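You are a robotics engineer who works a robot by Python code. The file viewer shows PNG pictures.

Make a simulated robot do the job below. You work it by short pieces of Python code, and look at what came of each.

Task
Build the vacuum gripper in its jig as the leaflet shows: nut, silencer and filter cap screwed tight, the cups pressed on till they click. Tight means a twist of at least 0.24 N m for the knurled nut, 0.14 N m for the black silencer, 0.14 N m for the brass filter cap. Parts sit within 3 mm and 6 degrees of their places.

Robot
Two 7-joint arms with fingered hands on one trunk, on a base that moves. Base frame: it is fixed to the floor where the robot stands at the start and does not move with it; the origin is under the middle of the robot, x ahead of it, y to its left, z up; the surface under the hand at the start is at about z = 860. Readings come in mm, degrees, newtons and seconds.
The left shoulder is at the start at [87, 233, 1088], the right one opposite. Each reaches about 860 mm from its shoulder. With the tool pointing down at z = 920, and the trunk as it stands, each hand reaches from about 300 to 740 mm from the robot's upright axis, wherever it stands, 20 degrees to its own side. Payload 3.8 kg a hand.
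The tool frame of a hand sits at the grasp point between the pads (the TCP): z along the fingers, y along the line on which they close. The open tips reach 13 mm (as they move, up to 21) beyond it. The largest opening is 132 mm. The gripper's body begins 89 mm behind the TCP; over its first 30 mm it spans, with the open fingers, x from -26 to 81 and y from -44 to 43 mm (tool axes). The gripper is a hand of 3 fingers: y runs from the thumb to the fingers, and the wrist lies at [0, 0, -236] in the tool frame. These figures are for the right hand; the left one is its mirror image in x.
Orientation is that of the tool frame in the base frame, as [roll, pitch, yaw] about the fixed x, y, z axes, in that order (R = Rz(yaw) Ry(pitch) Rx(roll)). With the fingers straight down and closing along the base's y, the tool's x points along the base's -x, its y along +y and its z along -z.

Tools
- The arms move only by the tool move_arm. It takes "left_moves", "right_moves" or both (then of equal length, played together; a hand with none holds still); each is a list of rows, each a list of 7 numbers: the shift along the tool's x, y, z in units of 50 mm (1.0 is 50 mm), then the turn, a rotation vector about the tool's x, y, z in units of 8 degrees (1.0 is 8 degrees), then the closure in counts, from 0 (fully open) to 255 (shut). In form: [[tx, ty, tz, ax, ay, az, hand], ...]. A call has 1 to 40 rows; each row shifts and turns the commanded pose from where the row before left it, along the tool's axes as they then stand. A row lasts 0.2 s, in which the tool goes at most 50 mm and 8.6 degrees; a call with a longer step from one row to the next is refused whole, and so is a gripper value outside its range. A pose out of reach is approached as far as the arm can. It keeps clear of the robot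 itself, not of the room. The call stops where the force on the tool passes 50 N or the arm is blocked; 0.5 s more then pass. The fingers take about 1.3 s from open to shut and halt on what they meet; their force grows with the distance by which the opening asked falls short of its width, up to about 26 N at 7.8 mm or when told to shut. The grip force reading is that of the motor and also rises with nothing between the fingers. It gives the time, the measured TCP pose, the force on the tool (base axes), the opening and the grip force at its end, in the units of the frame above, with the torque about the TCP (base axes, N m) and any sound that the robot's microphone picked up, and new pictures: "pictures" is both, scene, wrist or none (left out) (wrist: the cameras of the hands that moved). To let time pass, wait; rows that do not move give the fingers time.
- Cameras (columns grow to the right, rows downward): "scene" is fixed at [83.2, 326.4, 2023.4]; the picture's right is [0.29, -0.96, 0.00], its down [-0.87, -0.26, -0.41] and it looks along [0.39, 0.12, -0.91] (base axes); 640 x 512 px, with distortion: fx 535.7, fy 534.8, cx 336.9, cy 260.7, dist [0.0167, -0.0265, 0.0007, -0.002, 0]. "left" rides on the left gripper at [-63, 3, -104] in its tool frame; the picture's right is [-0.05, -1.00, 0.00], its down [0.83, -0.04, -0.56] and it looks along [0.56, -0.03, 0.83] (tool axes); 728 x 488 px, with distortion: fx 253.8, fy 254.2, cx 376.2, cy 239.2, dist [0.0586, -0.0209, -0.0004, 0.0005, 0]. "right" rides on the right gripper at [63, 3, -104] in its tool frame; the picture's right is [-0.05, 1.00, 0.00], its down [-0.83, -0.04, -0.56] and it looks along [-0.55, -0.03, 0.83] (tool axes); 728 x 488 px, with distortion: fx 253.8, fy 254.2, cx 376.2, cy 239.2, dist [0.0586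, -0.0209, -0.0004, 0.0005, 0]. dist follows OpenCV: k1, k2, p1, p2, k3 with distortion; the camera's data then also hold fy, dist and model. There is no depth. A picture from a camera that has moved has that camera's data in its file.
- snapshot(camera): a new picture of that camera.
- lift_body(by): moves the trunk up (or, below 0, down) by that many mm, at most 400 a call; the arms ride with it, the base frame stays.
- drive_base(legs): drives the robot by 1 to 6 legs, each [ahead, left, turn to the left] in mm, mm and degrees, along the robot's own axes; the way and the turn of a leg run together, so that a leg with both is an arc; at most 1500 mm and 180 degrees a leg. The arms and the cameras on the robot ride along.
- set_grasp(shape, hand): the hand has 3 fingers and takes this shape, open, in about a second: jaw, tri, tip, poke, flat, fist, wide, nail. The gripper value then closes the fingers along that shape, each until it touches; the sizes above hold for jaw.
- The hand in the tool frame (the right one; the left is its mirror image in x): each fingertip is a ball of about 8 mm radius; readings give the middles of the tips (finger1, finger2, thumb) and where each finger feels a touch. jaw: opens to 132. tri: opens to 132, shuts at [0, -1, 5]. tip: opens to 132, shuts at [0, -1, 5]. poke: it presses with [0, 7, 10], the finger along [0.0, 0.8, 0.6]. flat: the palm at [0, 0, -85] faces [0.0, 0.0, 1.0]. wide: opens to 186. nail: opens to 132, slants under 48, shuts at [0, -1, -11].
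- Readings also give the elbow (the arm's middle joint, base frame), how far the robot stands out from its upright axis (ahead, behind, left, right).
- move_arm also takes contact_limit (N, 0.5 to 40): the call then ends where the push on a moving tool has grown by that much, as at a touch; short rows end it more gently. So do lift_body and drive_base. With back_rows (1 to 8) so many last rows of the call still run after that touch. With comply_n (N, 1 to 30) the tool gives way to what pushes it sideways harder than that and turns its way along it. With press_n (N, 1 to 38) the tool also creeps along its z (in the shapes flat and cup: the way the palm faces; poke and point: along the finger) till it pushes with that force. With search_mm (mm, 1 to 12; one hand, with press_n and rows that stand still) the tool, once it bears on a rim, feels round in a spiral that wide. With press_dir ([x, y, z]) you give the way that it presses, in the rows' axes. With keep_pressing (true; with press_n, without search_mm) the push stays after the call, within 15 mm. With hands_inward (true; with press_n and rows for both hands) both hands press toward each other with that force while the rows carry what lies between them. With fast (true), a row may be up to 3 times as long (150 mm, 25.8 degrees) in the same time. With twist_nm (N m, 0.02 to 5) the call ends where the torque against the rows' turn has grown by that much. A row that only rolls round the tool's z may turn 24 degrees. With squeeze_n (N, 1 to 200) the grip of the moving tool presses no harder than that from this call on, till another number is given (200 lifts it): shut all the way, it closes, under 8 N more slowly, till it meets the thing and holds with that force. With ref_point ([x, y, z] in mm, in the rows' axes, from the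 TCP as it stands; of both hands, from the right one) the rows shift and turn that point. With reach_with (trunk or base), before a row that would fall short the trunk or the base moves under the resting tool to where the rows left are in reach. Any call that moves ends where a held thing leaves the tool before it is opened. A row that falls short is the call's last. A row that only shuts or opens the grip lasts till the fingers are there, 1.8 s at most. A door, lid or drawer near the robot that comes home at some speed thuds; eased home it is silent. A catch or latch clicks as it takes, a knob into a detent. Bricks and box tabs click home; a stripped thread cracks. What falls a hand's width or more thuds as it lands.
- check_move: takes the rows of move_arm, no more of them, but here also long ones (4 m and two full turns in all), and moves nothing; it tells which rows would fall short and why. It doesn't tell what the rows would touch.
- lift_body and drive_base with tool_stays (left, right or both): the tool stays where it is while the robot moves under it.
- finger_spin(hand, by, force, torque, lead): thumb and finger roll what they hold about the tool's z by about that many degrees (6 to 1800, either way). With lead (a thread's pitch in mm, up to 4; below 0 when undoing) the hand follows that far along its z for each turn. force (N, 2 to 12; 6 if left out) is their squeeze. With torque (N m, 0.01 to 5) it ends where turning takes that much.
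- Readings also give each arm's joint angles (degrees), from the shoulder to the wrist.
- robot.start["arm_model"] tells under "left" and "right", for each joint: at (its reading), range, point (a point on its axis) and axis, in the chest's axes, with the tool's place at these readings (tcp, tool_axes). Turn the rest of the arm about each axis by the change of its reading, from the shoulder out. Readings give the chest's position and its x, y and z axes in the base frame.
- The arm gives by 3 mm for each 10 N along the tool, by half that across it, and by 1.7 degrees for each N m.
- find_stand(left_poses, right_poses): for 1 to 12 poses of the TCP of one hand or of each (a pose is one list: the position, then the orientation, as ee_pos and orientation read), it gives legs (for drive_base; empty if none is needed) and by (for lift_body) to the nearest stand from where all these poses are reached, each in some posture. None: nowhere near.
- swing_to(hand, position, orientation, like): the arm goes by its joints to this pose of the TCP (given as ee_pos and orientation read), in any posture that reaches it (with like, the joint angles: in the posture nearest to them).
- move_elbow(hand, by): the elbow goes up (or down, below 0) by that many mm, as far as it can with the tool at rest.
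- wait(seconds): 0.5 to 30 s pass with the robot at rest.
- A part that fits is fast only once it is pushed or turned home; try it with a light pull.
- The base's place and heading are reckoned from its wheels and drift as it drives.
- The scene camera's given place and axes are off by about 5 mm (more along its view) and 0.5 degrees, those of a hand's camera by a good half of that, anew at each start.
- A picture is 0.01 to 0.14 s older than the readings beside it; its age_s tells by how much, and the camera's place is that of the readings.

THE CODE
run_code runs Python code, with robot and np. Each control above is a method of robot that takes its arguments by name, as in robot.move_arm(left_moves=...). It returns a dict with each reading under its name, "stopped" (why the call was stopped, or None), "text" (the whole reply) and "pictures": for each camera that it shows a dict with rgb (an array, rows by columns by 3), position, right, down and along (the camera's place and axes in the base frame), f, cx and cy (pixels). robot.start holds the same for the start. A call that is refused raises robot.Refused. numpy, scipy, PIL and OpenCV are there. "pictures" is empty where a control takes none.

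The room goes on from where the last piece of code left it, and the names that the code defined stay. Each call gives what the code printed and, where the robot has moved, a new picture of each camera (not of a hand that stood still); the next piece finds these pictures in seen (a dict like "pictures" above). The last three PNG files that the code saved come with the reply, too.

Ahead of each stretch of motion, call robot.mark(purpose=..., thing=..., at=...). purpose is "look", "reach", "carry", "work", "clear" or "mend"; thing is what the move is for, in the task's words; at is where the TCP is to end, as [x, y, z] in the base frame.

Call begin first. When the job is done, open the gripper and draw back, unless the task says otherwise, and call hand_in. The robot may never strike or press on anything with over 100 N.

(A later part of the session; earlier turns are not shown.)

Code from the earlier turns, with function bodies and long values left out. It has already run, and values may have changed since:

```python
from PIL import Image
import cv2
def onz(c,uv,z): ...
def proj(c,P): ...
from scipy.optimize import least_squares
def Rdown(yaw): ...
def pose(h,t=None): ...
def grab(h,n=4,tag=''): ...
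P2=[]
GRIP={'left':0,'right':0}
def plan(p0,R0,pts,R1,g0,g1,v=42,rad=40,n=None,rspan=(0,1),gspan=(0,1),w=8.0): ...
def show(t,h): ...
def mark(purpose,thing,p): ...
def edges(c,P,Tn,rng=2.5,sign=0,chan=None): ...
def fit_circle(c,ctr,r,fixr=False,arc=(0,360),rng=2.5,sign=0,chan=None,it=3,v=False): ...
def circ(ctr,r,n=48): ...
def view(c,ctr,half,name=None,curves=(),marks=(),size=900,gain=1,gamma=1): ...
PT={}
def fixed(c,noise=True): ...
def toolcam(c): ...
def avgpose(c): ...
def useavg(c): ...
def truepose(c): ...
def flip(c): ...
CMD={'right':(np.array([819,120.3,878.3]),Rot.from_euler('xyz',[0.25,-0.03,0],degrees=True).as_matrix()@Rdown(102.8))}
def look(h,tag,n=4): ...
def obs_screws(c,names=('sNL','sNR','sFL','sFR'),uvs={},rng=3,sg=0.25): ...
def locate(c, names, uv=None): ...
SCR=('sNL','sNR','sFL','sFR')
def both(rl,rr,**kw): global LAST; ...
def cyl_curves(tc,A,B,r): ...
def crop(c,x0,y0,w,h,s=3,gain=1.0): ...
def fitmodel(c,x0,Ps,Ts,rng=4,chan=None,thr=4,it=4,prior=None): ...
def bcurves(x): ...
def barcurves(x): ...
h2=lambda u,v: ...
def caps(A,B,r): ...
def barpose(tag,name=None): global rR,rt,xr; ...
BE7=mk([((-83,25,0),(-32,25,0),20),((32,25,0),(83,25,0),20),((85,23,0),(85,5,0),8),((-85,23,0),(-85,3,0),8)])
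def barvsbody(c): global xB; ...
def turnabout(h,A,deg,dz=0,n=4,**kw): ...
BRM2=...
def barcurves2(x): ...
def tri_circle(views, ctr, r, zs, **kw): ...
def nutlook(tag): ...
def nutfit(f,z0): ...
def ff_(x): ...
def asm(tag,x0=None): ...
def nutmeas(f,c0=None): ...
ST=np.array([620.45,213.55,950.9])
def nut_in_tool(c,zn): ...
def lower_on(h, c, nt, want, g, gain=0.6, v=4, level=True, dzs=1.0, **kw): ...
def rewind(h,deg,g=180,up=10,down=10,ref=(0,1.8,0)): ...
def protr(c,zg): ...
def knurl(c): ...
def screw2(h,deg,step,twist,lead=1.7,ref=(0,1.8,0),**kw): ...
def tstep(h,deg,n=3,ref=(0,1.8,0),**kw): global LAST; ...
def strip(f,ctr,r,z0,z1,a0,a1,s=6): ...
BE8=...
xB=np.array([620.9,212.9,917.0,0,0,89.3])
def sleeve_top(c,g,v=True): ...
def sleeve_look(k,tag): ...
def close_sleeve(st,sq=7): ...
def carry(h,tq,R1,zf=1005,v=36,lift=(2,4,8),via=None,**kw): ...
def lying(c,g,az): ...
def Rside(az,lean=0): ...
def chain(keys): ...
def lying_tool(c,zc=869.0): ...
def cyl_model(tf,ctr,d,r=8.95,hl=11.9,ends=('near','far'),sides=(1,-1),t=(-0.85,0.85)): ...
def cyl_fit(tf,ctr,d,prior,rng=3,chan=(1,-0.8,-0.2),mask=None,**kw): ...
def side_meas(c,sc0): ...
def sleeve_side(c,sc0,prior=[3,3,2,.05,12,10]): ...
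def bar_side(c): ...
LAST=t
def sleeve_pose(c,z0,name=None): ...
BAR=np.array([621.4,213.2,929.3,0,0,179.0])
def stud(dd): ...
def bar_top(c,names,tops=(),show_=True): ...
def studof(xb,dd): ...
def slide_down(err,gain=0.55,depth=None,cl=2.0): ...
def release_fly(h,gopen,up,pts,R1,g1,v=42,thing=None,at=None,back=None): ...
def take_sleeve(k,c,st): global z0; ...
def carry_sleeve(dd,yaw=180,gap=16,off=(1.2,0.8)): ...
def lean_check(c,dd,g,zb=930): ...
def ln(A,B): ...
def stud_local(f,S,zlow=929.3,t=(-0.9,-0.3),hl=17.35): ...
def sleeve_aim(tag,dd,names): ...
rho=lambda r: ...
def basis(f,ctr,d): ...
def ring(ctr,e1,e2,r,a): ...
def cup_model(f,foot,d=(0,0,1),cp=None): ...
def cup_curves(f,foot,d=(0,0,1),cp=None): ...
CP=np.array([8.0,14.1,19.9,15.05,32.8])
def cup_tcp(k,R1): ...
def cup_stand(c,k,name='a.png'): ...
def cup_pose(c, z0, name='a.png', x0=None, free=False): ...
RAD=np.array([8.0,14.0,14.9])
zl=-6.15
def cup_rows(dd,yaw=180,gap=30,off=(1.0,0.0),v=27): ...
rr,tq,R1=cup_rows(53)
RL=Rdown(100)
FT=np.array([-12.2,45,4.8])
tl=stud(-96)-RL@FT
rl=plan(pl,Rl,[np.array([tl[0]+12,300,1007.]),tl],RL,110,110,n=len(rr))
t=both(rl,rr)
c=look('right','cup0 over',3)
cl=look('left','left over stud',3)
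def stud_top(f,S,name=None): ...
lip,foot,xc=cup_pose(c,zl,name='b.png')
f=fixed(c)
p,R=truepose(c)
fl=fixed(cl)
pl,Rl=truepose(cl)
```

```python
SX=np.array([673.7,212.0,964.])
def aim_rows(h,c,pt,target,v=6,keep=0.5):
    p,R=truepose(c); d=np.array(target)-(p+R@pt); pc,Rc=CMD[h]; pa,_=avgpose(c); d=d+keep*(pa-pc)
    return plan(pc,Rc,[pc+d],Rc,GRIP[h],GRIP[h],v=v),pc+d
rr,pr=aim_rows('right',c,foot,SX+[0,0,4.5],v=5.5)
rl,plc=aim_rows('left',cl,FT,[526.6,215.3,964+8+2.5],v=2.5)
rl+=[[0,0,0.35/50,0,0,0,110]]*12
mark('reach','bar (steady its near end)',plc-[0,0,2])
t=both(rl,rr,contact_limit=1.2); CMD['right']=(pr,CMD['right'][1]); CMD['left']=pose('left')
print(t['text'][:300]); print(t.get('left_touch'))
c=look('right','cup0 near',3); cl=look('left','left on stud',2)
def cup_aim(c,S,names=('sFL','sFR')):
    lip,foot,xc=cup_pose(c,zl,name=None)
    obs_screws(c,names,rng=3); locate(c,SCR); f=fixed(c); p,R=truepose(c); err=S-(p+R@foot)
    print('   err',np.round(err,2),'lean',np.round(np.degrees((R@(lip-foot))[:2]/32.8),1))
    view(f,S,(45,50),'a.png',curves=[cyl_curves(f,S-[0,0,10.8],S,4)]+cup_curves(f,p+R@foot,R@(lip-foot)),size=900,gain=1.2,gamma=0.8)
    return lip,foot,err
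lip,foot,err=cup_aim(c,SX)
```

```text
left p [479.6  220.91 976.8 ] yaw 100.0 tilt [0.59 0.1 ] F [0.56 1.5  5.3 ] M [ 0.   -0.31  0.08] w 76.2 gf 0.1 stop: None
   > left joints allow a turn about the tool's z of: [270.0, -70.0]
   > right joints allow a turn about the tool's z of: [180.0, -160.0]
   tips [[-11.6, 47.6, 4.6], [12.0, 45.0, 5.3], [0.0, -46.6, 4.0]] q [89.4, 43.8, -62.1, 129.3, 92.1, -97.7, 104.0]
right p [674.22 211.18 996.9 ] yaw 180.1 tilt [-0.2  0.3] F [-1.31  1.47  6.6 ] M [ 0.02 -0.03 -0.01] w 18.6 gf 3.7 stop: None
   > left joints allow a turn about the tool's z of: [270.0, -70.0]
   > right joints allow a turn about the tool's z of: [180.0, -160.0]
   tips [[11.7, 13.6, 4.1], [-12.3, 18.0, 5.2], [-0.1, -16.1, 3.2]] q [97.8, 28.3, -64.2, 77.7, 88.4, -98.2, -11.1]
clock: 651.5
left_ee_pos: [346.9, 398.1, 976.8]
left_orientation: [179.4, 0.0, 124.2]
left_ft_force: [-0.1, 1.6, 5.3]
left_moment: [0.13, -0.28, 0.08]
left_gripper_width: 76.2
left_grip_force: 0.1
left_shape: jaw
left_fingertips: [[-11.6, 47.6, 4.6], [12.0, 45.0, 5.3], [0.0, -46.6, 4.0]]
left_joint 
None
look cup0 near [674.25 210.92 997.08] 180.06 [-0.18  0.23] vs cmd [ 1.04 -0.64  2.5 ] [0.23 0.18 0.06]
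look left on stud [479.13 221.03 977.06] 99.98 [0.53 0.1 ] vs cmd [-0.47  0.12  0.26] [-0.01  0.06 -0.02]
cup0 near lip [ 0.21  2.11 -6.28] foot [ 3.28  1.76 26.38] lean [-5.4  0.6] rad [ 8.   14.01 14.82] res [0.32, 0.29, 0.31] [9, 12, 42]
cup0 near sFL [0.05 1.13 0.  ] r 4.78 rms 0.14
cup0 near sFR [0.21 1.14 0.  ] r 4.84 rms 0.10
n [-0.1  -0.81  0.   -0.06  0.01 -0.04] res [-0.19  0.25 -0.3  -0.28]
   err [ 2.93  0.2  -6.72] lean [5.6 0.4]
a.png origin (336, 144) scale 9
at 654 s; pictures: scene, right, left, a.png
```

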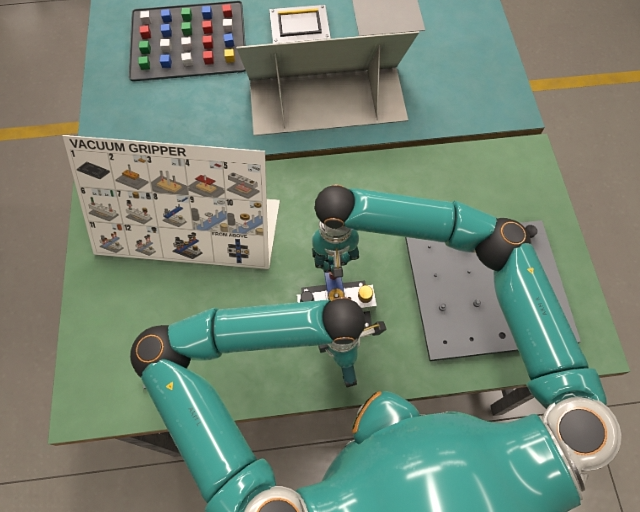

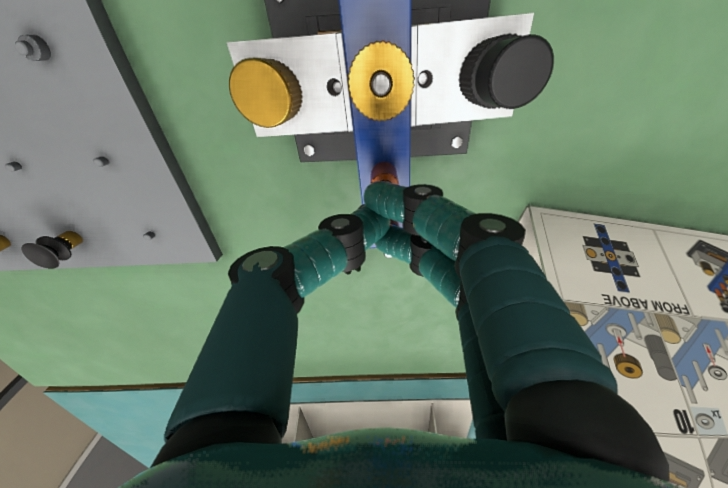

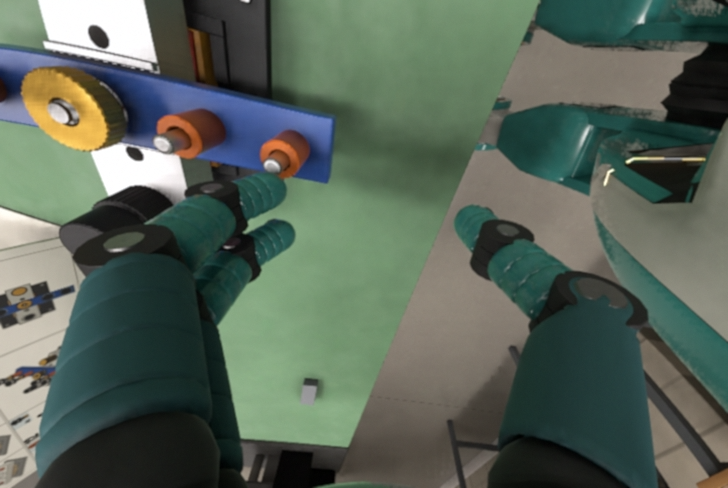

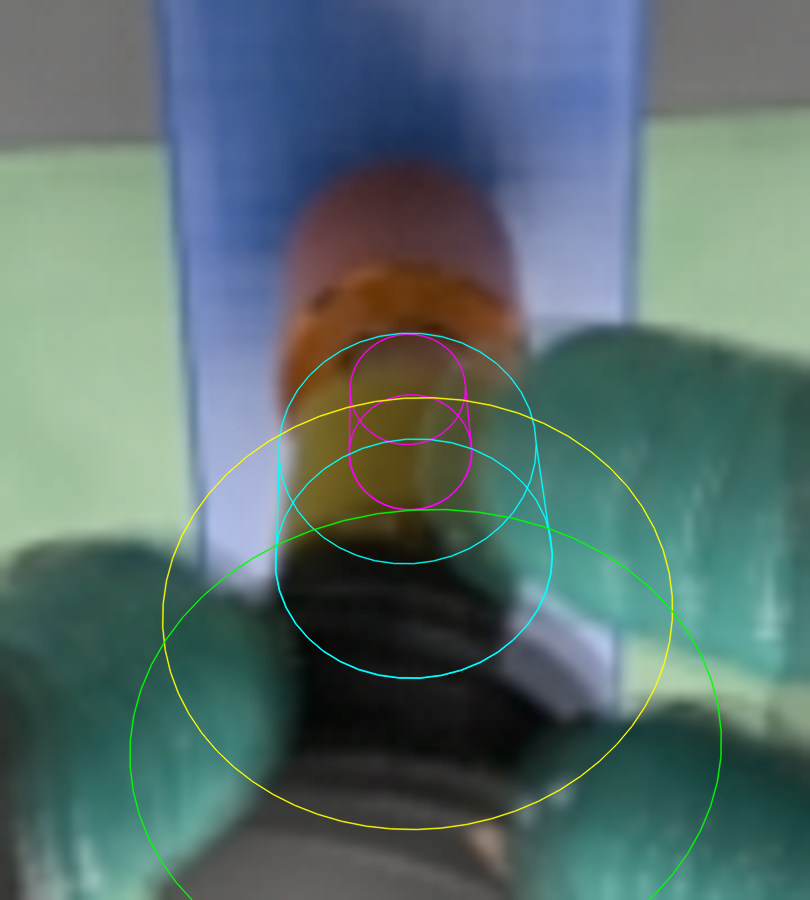

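```python
print(t['text'])
t=robot.wait(seconds=0.5); LAST=t; show(t,'left'); show(t,'right'); print([l for l in t['text'].split('\n') if 'heard' in l])
cs=grab('scene',3,'cup lost'); c=grab('right',2,'cup lost'); cl=grab('left',2,'cup lost')
Image.fromarray(crop(cs,220,120,240,280,4)).save('a.png')
Image.fromarray(crop(c,230,60,300,280,3,1.3)).save('b.png')
Image.fromarray(crop(cl,0,0,360,280,3,1.3)).save('c.png')
```

```text
clock: 651.5
left_ee_pos: [346.9, 398.1, 976.8]
left_orientation: [179.4, 0.0, 124.2]
left_ft_force: [-0.1, 1.6, 5.3]
left_moment: [0.13, -0.28, 0.08]
left_gripper_width: 76.2
left_grip_force: 0.1
left_shape: jaw
left_fingertips: [[-11.6, 47.6, 4.6], [12.0, 45.0, 5.3], [0.0, -46.6, 4.0]]
left_joint angles: [89.4, 43.8, -62.1, 129.3, 92.1, -97.7, 104.0]
left_elbow: [217.3, 662.8, 1174.1]
right_ee_pos: [528.4, 469.0, 996.9]
right_orientation: [179.7, -0.2, -155.7]
right_ft_force: [-1.8, 0.8, 6.6]
right_moment: [0.03, -0.02, -0.01]
right_gripper_width: 18.6
right_grip_force: 3.7
right_shape: tip
right_fingertips: [[11.7, 13.6, 4.1], [-12.3, 18.0, 5.2], [-0.1, -16.1, 3.2]]
right_joint angles: [97.8, 28.3, -64.2, 77.7, 88.4, -98.2, -11.1]
right_elbow: [567.6, 176.6, 1189.2]
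left joints allow a turn about the tool's z of: [270.0, -70.0]
right joints allow a turn about the tool's z of: [180.0, -160.0]
trunk travel left (down, up): [-468.0, 13.0]
robot x, y, heading: [127.0, 185.0, 33.7]
stands out: [540.0, 280.0, 412.0, 322.0]
chest position: [122.0, 181.0, 1171.8]
chest axes: [[0.8159, 0.5473, -0.1865], [-0.5572, 0.8304, -0.0002], [0.1548, 0.1041, 0.9824]]
left p [478.42 221.45 975.4 ] yaw 99.9 tilt [0.18 0.13] F [ 0.53  0.2  -0.1 ] M [-0.01  0.01  0.  ] w 75.7 gf 0.0 stop: None
   tips [[-11.4, 45.6, 5.5], [12.0, 45.0, 5.3], [0.0, -46.6, 4.0]] q [89.3, 43.8, -62.1, 129.2, 92.3, -97.7, 103.9]
right p [674.17 210.1  996.2 ] yaw 180.1 tilt [-0.2  0.2] F [-0.53 -0.2  -0.7 ] M [0.   0.   0.01] w 0.2 gf 3.8 stop: None
   tips [[11.9, 0.5, 3.8], [-11.2, 5.0, 4.4], [-0.3, -2.9, 1.9]] q [97.7, 28.3, -64.3, 77.7, 88.3, -98.2, -11.1]
[]
at 660 s; pictures: scene, a.png, b.png, c.png
```

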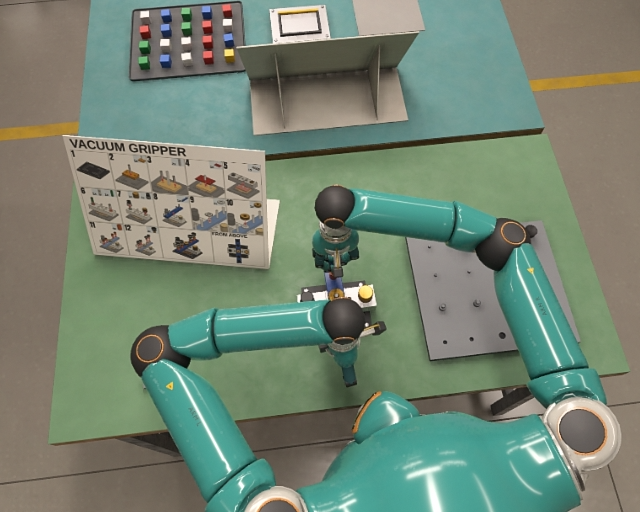

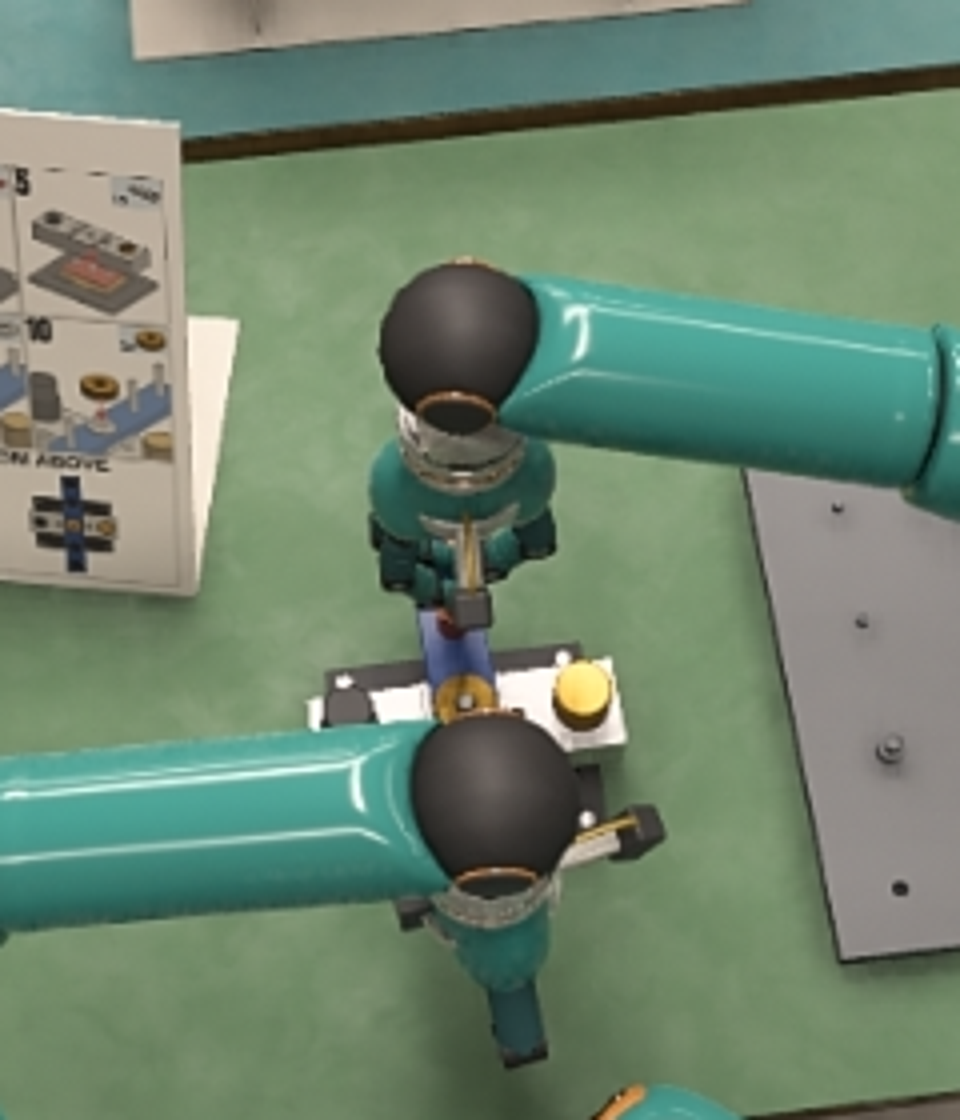

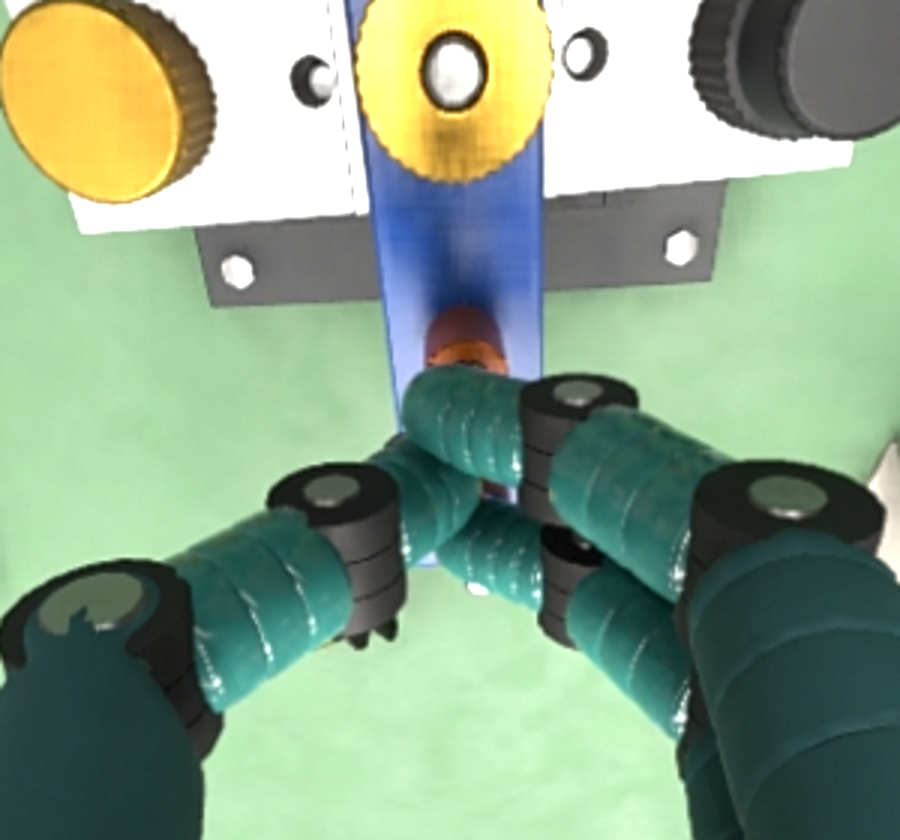

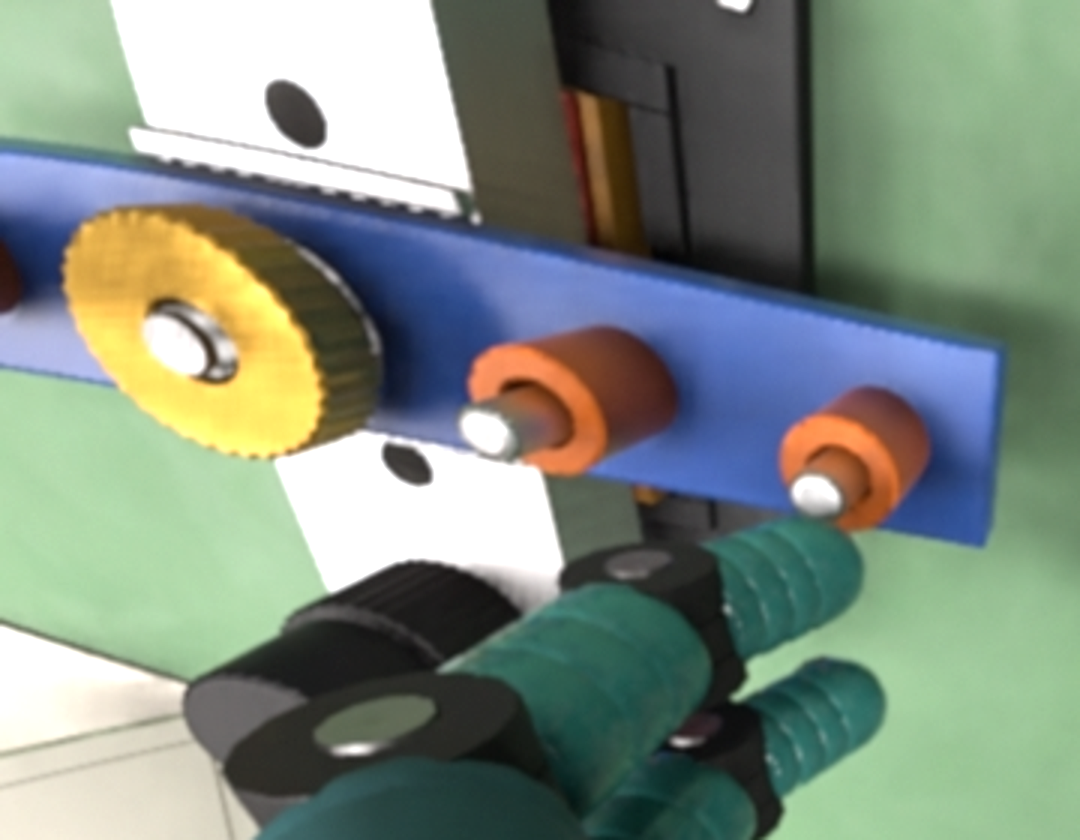

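```python
print(xB,BAR)
useavg(c); useavg(cl)
obs_screws(c,('sFL','sFR'),rng=3); locate(c,SCR); f=fixed(c); fl=fixed(cl)
cur=lambda f_:list(barcurves2(BAR))+list(bcurves(xB))+[cyl_curves(f_,stud(d_)-[0,0,34.7],stud(d_),4) for d_ in (-96,-53,53,96)]+[circ([ST[0],ST[1],948],16.9)]
view(f,(380,130),(170,140),'a.png',curves=cur(f),size=1020)
view(fl,(190,120),(190,120),'b.png',curves=cur(fl),size=1140);
```

```text
[620.9 212.9 917.    0.    0.   89.3] [622.2 213.1 929.3   0.    0.  178.8]
cup lost sFL [0.93 0.83 0.  ] r 4.79 rms 0.15
cup lost sFR [1.06 0.77 0.  ] r 4.86 rms 0.11
n [-0.71 -0.57 -0.1  -0.04  0.05 -0.03] res [-0.09  0.04 -0.27 -0.41]
a.png origin (210, -10) scale 3
b.png origin (0, 0) scale 3
at 660 s; pictures: a.png, b.png
```

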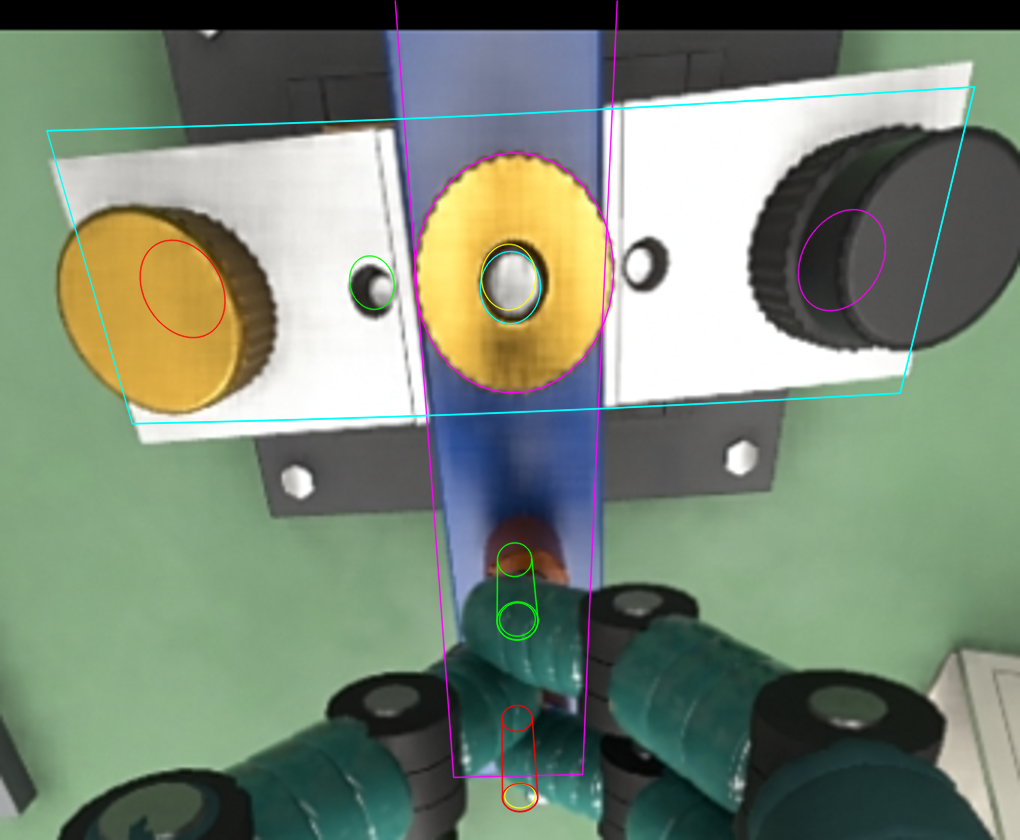

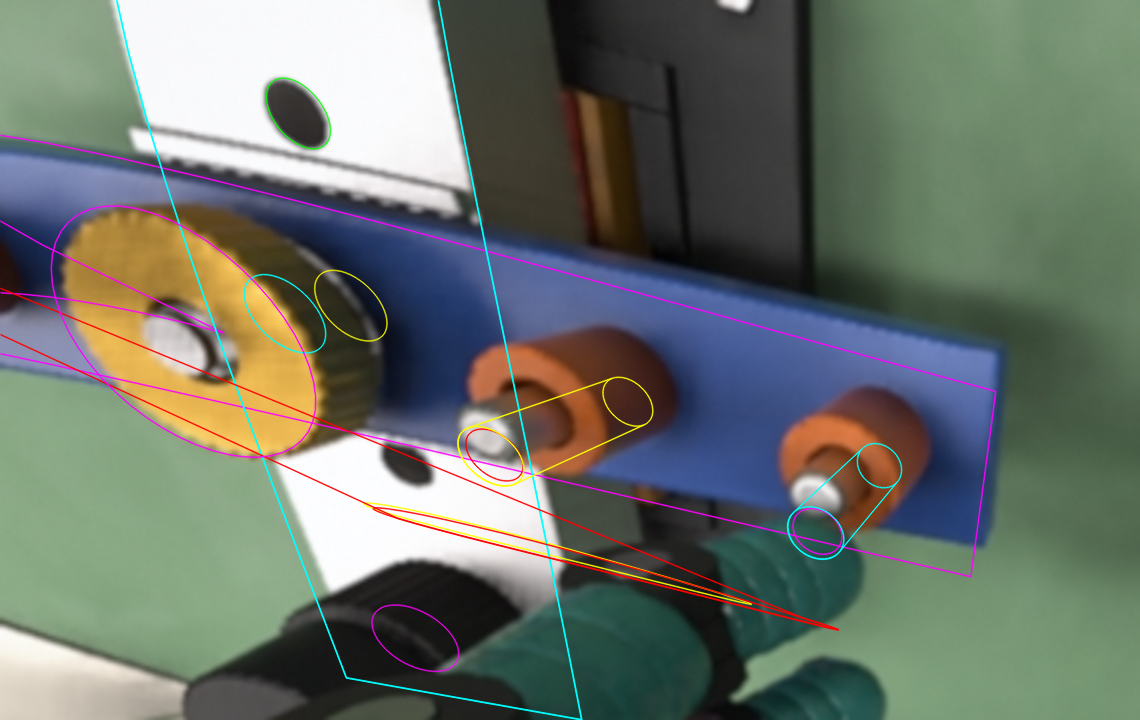

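```python
x0=xB.copy(); x0[5]=92
for nm,M in (('BE7',BE7),('BE8',BE8)):
    xb_,r_,n_=fitmodel(f,x0,*M,rng=4,it=5); print(nm,np.round(xb_,2),r_,n_)
x0=BAR.copy(); x0[5]=181.3
xr_,r_,n_=fitmodel(f,x0,*BRM2,rng=4,chan=(0,-1,1),it=5,prior=[2,2,2,2,2,3]); print('bar R',np.round(xr_,2),r_,n_)
xl_,r_,n_=fitmodel(fl,x0,*BRM2,rng=4,chan=(0,-1,1),it=5,prior=[2,2,2,2,2,3]); print('bar L',np.round(xl_,2),r_,n_)
for dd in (-96,-53):
    o=fit_circle(fl,studof(xr_,dd),3.2,rng=3,it=4); print(dd,o,studof(xr_,dd))
print(fit_circle(f,[620.5,213.7,948],16.9,rng=2,it=4))
cur=lambda f_,xx:list(barcurves2(xx))+list(bcurves(xb_))
view(f,(380,130),(170,140),'a.png',curves=cur(f,xr_),size=1020)
view(fl,(190,120),(190,120),'b.png',curves=list(barcurves2(xr_))[:4]+list(bcurves(xb_))[:3],size=1140);
print(onz(f,[(353,270)],872),onz(f,[(340,275)],866))
```

```text
BE7 [622.53 230.39 935.77   4.47  26.5   94.67] 0.10768639058587137 47
BE8 [621.18 212.75 917.27  -0.46  -0.09  91.88] 0.10810502939760774 78
bar R [621.   212.7  930.18   0.24   0.11 181.9 ] 0.1090711339229938 39
bar L [620.67 212.7  930.03   0.45  -1.13 182.22] 0.21247904762771957 83
-96 (array([525.81, 209.03, 964.88]), np.float64(2.99811501283598), np.float64(0.22918365970680657)) [525.05 209.53 964.88]
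-53 (array([568.22, 211.14, 964.88]), np.float64(3.30967051150543), np.float64(0.22140006310214552)) [568.03 210.95 964.88]
(array([620.61, 213.77, 948.  ]), np.float64(16.57587487485954), np.float64(0.22941763324784778))
a.png origin (210, -10) scale 3
b.png origin (0, 0) scale 3
[807.14 175.02 872.  ] [819.28 157.43 866.  ]
at 660 s; pictures: a.png, b.png
```

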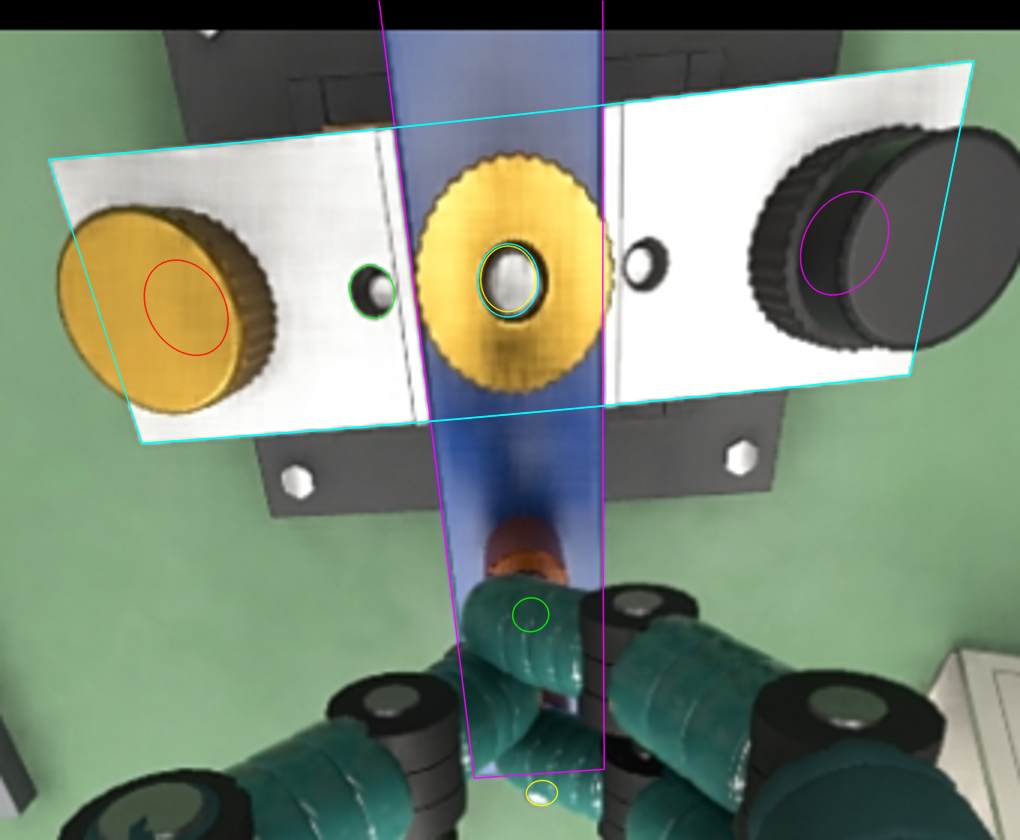

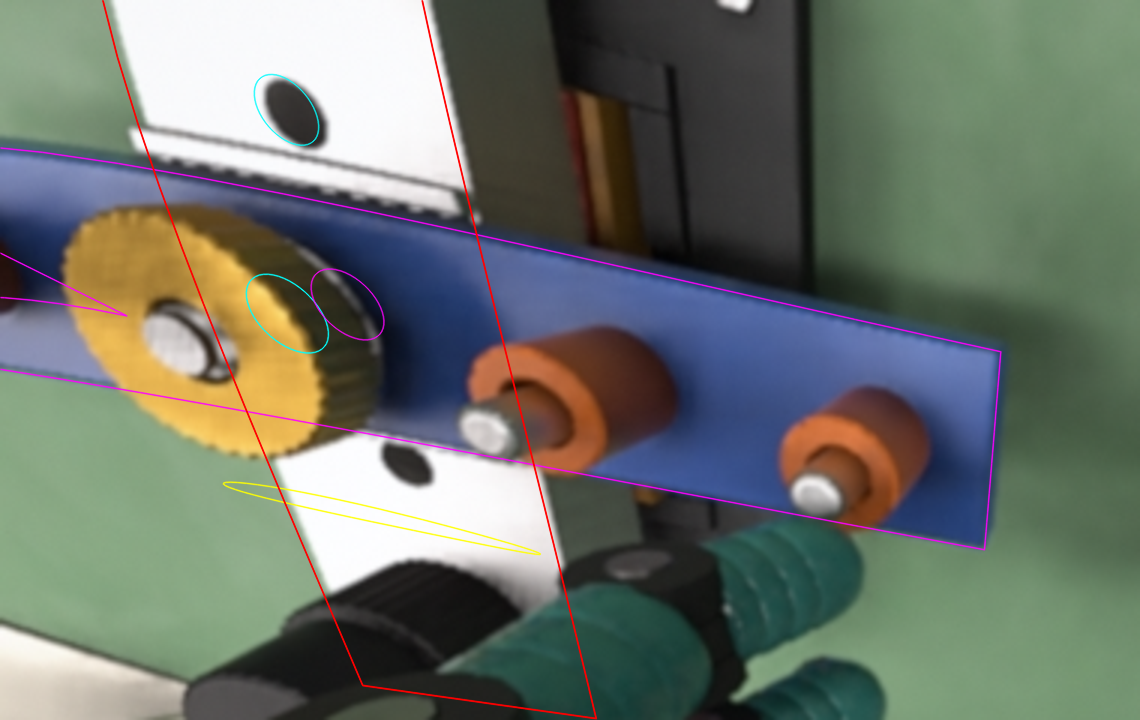

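```python
a=PT['sFL']+PT['sNL']-PT['sFR']-PT['sNR']; b=PT['sFL']+PT['sFR']-PT['sNL']-PT['sNR']
print('jig yaw',np.degrees(np.arctan2(a[1],a[0])),np.degrees(np.arctan2(b[1],b[0]))+90,'centre',sum(PT[n] for n in SCR)/4)
BAR=np.array([621.3,212.7,929.3,0,0,181.95]); xB=np.array([621.1,212.8,917,0,0,91.9])
CMD['right']=(pose('right')[0],Rdown(180)); CMD['left']=(pose('left')[0],Rdown(100))
tq=np.array([800,178,965.]); mark('mend','cup (fallen on the table)',tq)
p0,R0=CMD['right']
rr=plan(p0,R0,[np.array([765,195,1002.]),tq],Rdown(180),255,120,v=26,rad=30,gspan=(0,0.8))
pl,Rl=CMD['left']; rl=plan(pl,Rl,[pl+[0,0,12]],Rl,110,110,n=4)
t=both(rl,rr)
if t and not t['stopped']: CMD['right']=(tq,Rdown(180)); CMD['left']=(pl+[0,0,12],Rl)
c=look('right','over fallen cup',3)
Image.fromarray(crop(c,280,90,200,200,5,1.2)).save('a.png')
```

```text
jig yaw 90.17144602557026 90.13780524725559 centre [620.03 213.83 872.8 ]
left p [480.27 219.96 989.9 ] yaw 99.9 tilt [0.18 0.13] F [-0.64  0.29  0.3 ] M [ 0.02  0.02 -0.01] w 75.7 gf 0.0 stop: None
   > left joints allow a turn about the tool's z of: [270.0, -70.0]
   > right joints allow a turn about the tool's z of: [210.0, -130.0]
   tips [[-11.4, 45.6, 5.5], [12.0, 45.0, 5.3], [0.0, -46.6, 4.0]] q [90.7, 43.7, -61.0, 128.6, 94.3, -98.4, 103.9]
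right p [800.85 177.29 965.  ] yaw 180.0 tilt [-0.4  0. ] F [-0.83  0.59  0.3 ] M [0.01 0.02 0.  ] w 69.9 gf 0.0 stop: None
   > left joints allow a turn about the tool's z of: [270.0, -70.0]
   > right joints allow a turn about the tool's z of: [210.0, -130.0]
   tips [[12.4, 43.1, 5.3], [-11.9, 43.8, 4.6], [0.6, -43.8, 4.2]] q [99.9, 18.7, -65.5, 36.2, 83.7, -93.9, -43.0]
look over fallen cup [800.72 178.53 965.78] 179.99 [-0.42  0.01] vs cmd [0.72 0.53 0.78] [ 0.01  0.42 -0.01]
at 662 s; pictures: scene, right, left, a.png
```

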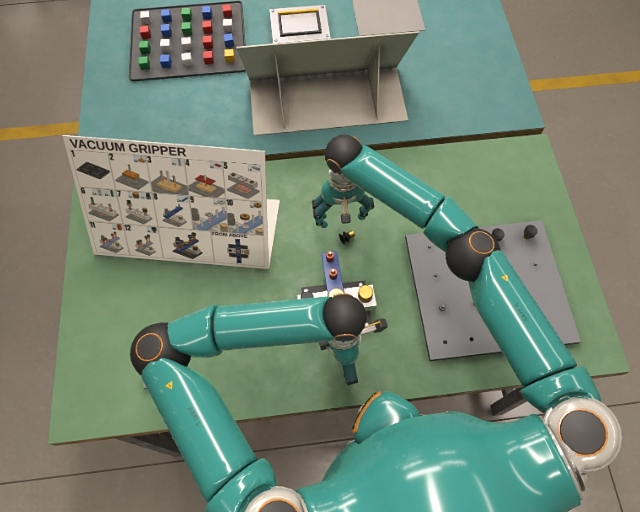

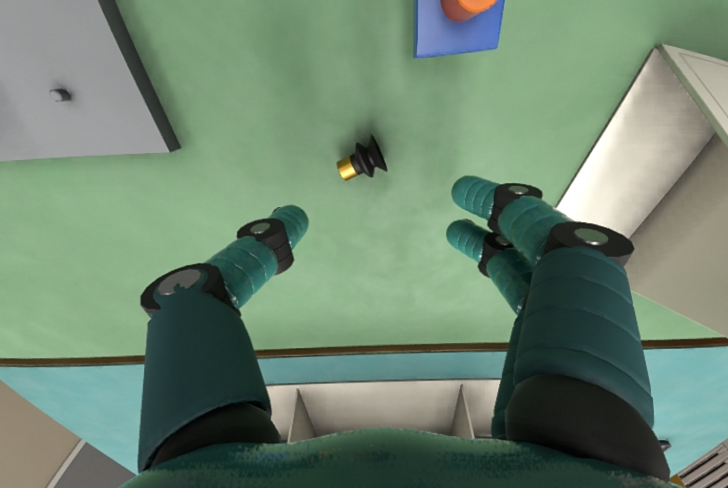

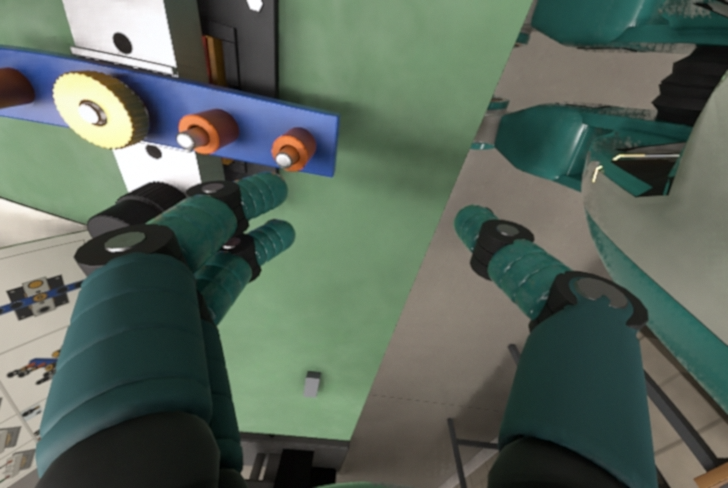

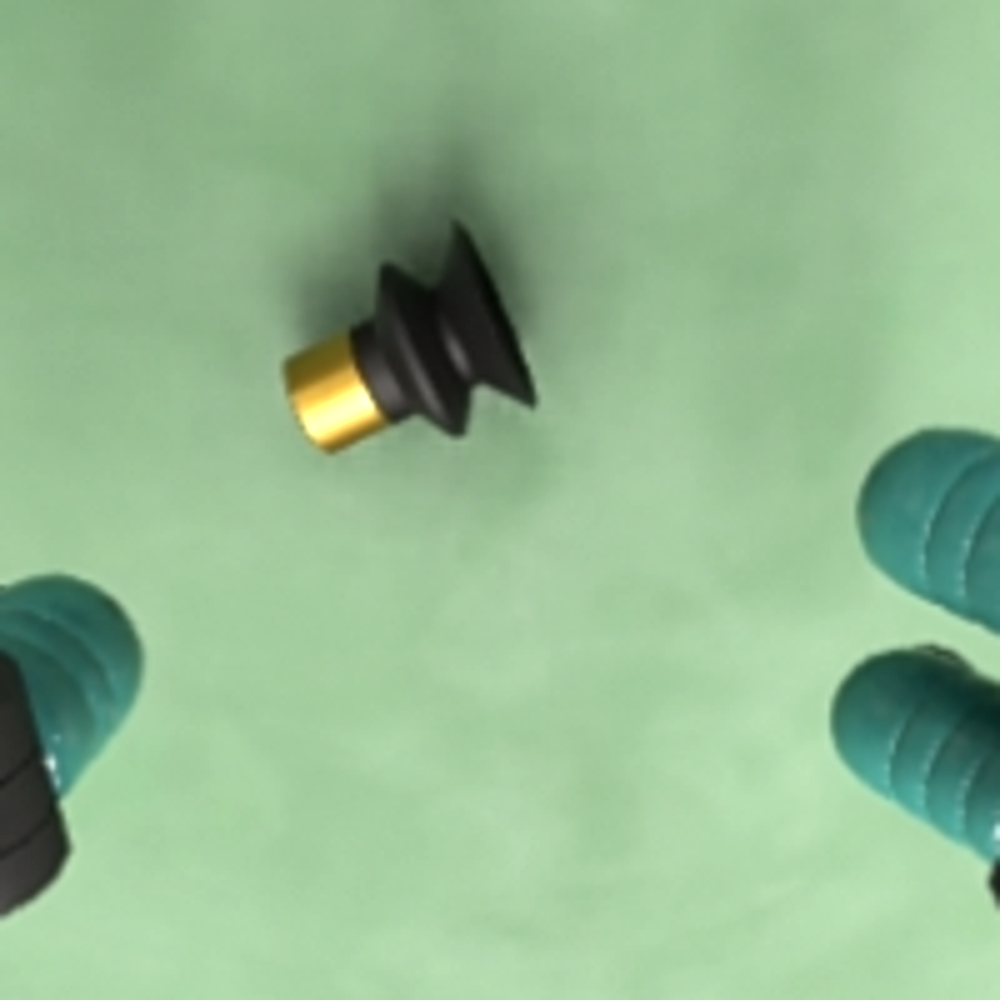

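```python
PROF=np.array([(0,7.6),(0.4,8),(11,8),(11.01,7.8),(15,7.8),(19.3,13.9),(20.3,13.9),(25.5,8.3),(32.2,14.9),(32.8,14.9)])
def sil_mask(f,foot,d,box,ss=4,prof=None):
    prof=PROF if prof is None else prof
    x0,y0,w,h=box; M=np.zeros((h*ss,w*ss),np.uint8); e1,e2,d=basis(f,foot,d); a=np.linspace(0,360,48,endpoint=False)
    rings=[((proj(f,ring(foot+d*z,e1,e2,r,a)[0])-[x0,y0]+.5)*ss-.5) for z,r in prof]
    for r0,r1 in zip(rings[:-1],rings[1:]):
        cv2.fillConvexPoly(M,cv2.convexHull(np.round(np.vstack([r0,r1])*16).astype(np.int32)),255,cv2.LINE_AA,4)
    return cv2.resize(M.astype(np.float32)/255,(w,h),interpolation=cv2.INTER_AREA)
def dirof(az,el): return np.array([np.cos(np.radians(az))*np.cos(np.radians(el)),np.sin(np.radians(az))*np.cos(np.radians(el)),np.sin(np.radians(el))])
def green_alpha(c,box):
    x0,y0,w,h=box; I=c['rgb'][y0:y0+h,x0:x0+w].astype(float); g=I[...,1]-0.5*(I[...,0]+I[...,2]); g2=np.minimum(I[...,1]-I[...,0],I[...,1]-I[...,2])
    m=(g2<6).astype(np.uint8); m=cv2.dilate(m,np.ones((3,3),np.uint8)); bg=cv2.inpaint(c['rgb'][y0:y0+h,x0:x0+w].copy(),m,3,cv2.INPAINT_TELEA).astype(float)
    brass=(I[...,0]-I[...,2])>25
    a1=(bg.sum(-1)-I.sum(-1))/np.maximum(bg.sum(-1)-90,30); a2=((I[...,0]-I[...,1])-(bg[...,0]-bg[...,1]))/45
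    return np.clip(np.where(cv2.dilate(brass.astype(np.uint8),np.ones((3,3),np.uint8))>0,np.maximum(a1,a2),np.where(cv2.erode(m,np.ones((5,5),np.uint8))>0,1,a1)),0,1)*m
from scipy.optimize import minimize
def fit_lying(c,x0,zfix=None,name='a.png',half=42,excl=None):
    f=fixed(c); uv=proj(f,np.array(x0[:3])); box=(int(uv[0]-half),int(uv[1]-half),2*half,2*half); A=green_alpha(c,box)
    Wt=np.ones_like(A) if excl is None else excl(f,box)
    def geo(x): d=dirof(x[3],x[4]); return np.r_[x[0],x[1],x[2] if zfix is None else zfix]-d*20,d
    def res(x): return ((cv2.GaussianBlur(sil_mask(f,*geo(x),box),(0,0),0.6)-A)*Wt).ravel()
    x=np.array(x0,float)
    for st in (0.6,0.25,0.12):
        for it in range(6):
            r=res(x); stp=np.array([1,1,1,3,3])*st; J=np.array([(res(x+np.eye(5)[k]*stp[k])-res(x-np.eye(5)[k]*stp[k]))/(2*stp[k]) for k in range(5)]).T
            x=x-np.linalg.solve(J.T@J+np.eye(5)*1e-3,J.T@r)
    foot,d=geo(x); print('disc centre',np.round(foot+d*20,2),'az %.1f el %.1f'%(x[3],x[4]),'cost %.1f'%(res(x)**2).sum())
    if name:
        I=view(f,foot+d*18,half,None,curves=cup_curves(f,foot,d),size=600); D_=cv2.resize(np.clip(128+127*res(x).reshape(A.shape),0,255).astype(np.uint8),I.shape[:2],interpolation=cv2.INTER_NEAREST)
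        Image.fromarray(np.hstack([I,np.dstack([D_]*3)])).save(name)
    return x
f=fixed(c); g=onz(f,[(280+415/5,90+350/5)],874); print(g)
xl=fit_lying(c,[g[0],g[1],874,115,0]); xl2=fit_lying(c,[g[0],g[1],874,115,0],zfix=874,name=None)
t=robot.wait(seconds=1.0); LAST=t
c2=look('right','over fallen cup 2',3); xl3=fit_lying(c2,xl,name='b.png'); xl4=fit_lying(c2,xl2,zfix=874,name=None)
```

```text
[796.71 167.46 874.  ]
disc centre [799.27 167.9  865.9 ] az 112.1 el -0.0 cost 91.7
disc centre [796.9 168.6 874. ] az 111.1 el -3.4 cost 103.5
look over fallen cup 2 [801.49 177.8  965.34] 180.02 [-0.23  0.05] vs cmd [ 1.49 -0.2   0.34] [0.05 0.23 0.02]
disc centre [800.15 167.56 862.25] az 112.9 el 0.5 cost 91.1
disc centre [796.88 168.44 874.  ] az 111.7 el -3.5 cost 102.9
at 663 s; pictures: scene, a.png, b.png
```

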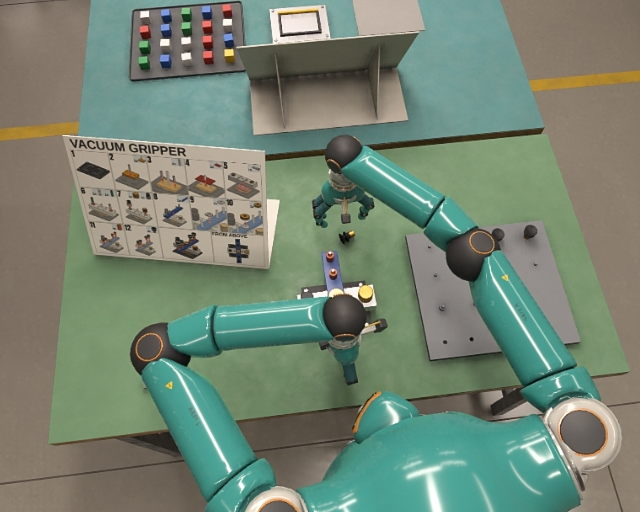

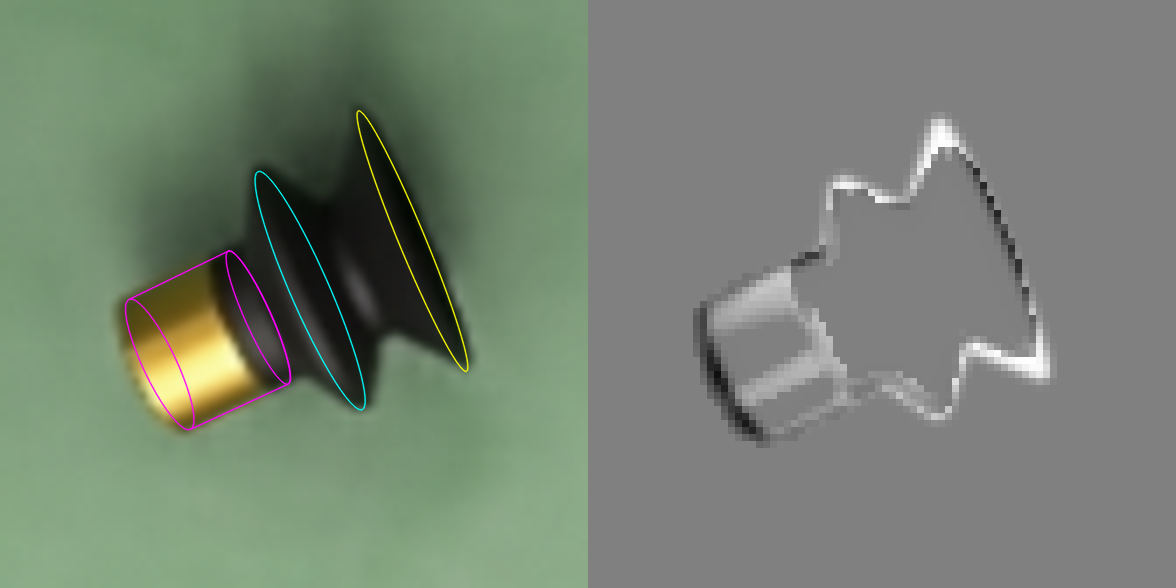

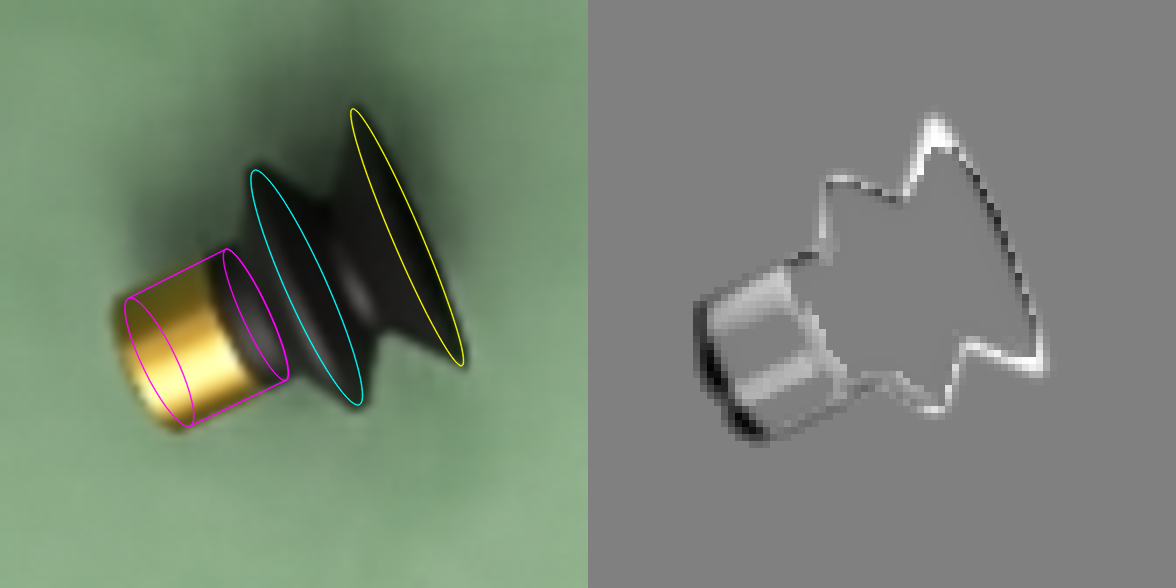

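```python
idx={c_['tag']+c_['cam']:i for i,c_ in enumerate(P2)}
cn=P2[idx['cup0 nearright']]; co=P2[idx['cup0 overright']]; cz=P2[idx['cup lostright']]
I1=crop(co,310,140,150,150,5,1.6); I2=crop(cn,310,140,150,150,5,1.6)
Image.fromarray(np.hstack([I1,I2])).save('a.png')
cl1=P2[idx['left over studleft']]; cl2=P2[idx['left on studleft']]
Image.fromarray(np.hstack([crop(cl1,200,100,150,150,5,1.2),crop(cl2,200,100,150,150,5,1.2)])).save('b.png')
for nm in ('cup0 overright','cup0 nearright'):
    cc=P2[idx[nm]]; ff=fixed(cc); x0=xB.copy(); x0[5]=89.5 if 'over' in nm else 91
    print(nm,[np.round(v,2) for v in fitmodel(ff,x0,*BE8,rng=4,it=5)])
```

```text
cup0 overright [array([621.42, 212.94, 917.42,  -0.79,  -0.24,  89.98]), np.float64(0.12), np.int64(77)]
cup0 nearright [array([621.6 , 213.05, 917.11,  -0.4 ,  -0.09,  90.18]), np.float64(0.1), np.int64(76)]
at 663 s; pictures: a.png, b.png
```

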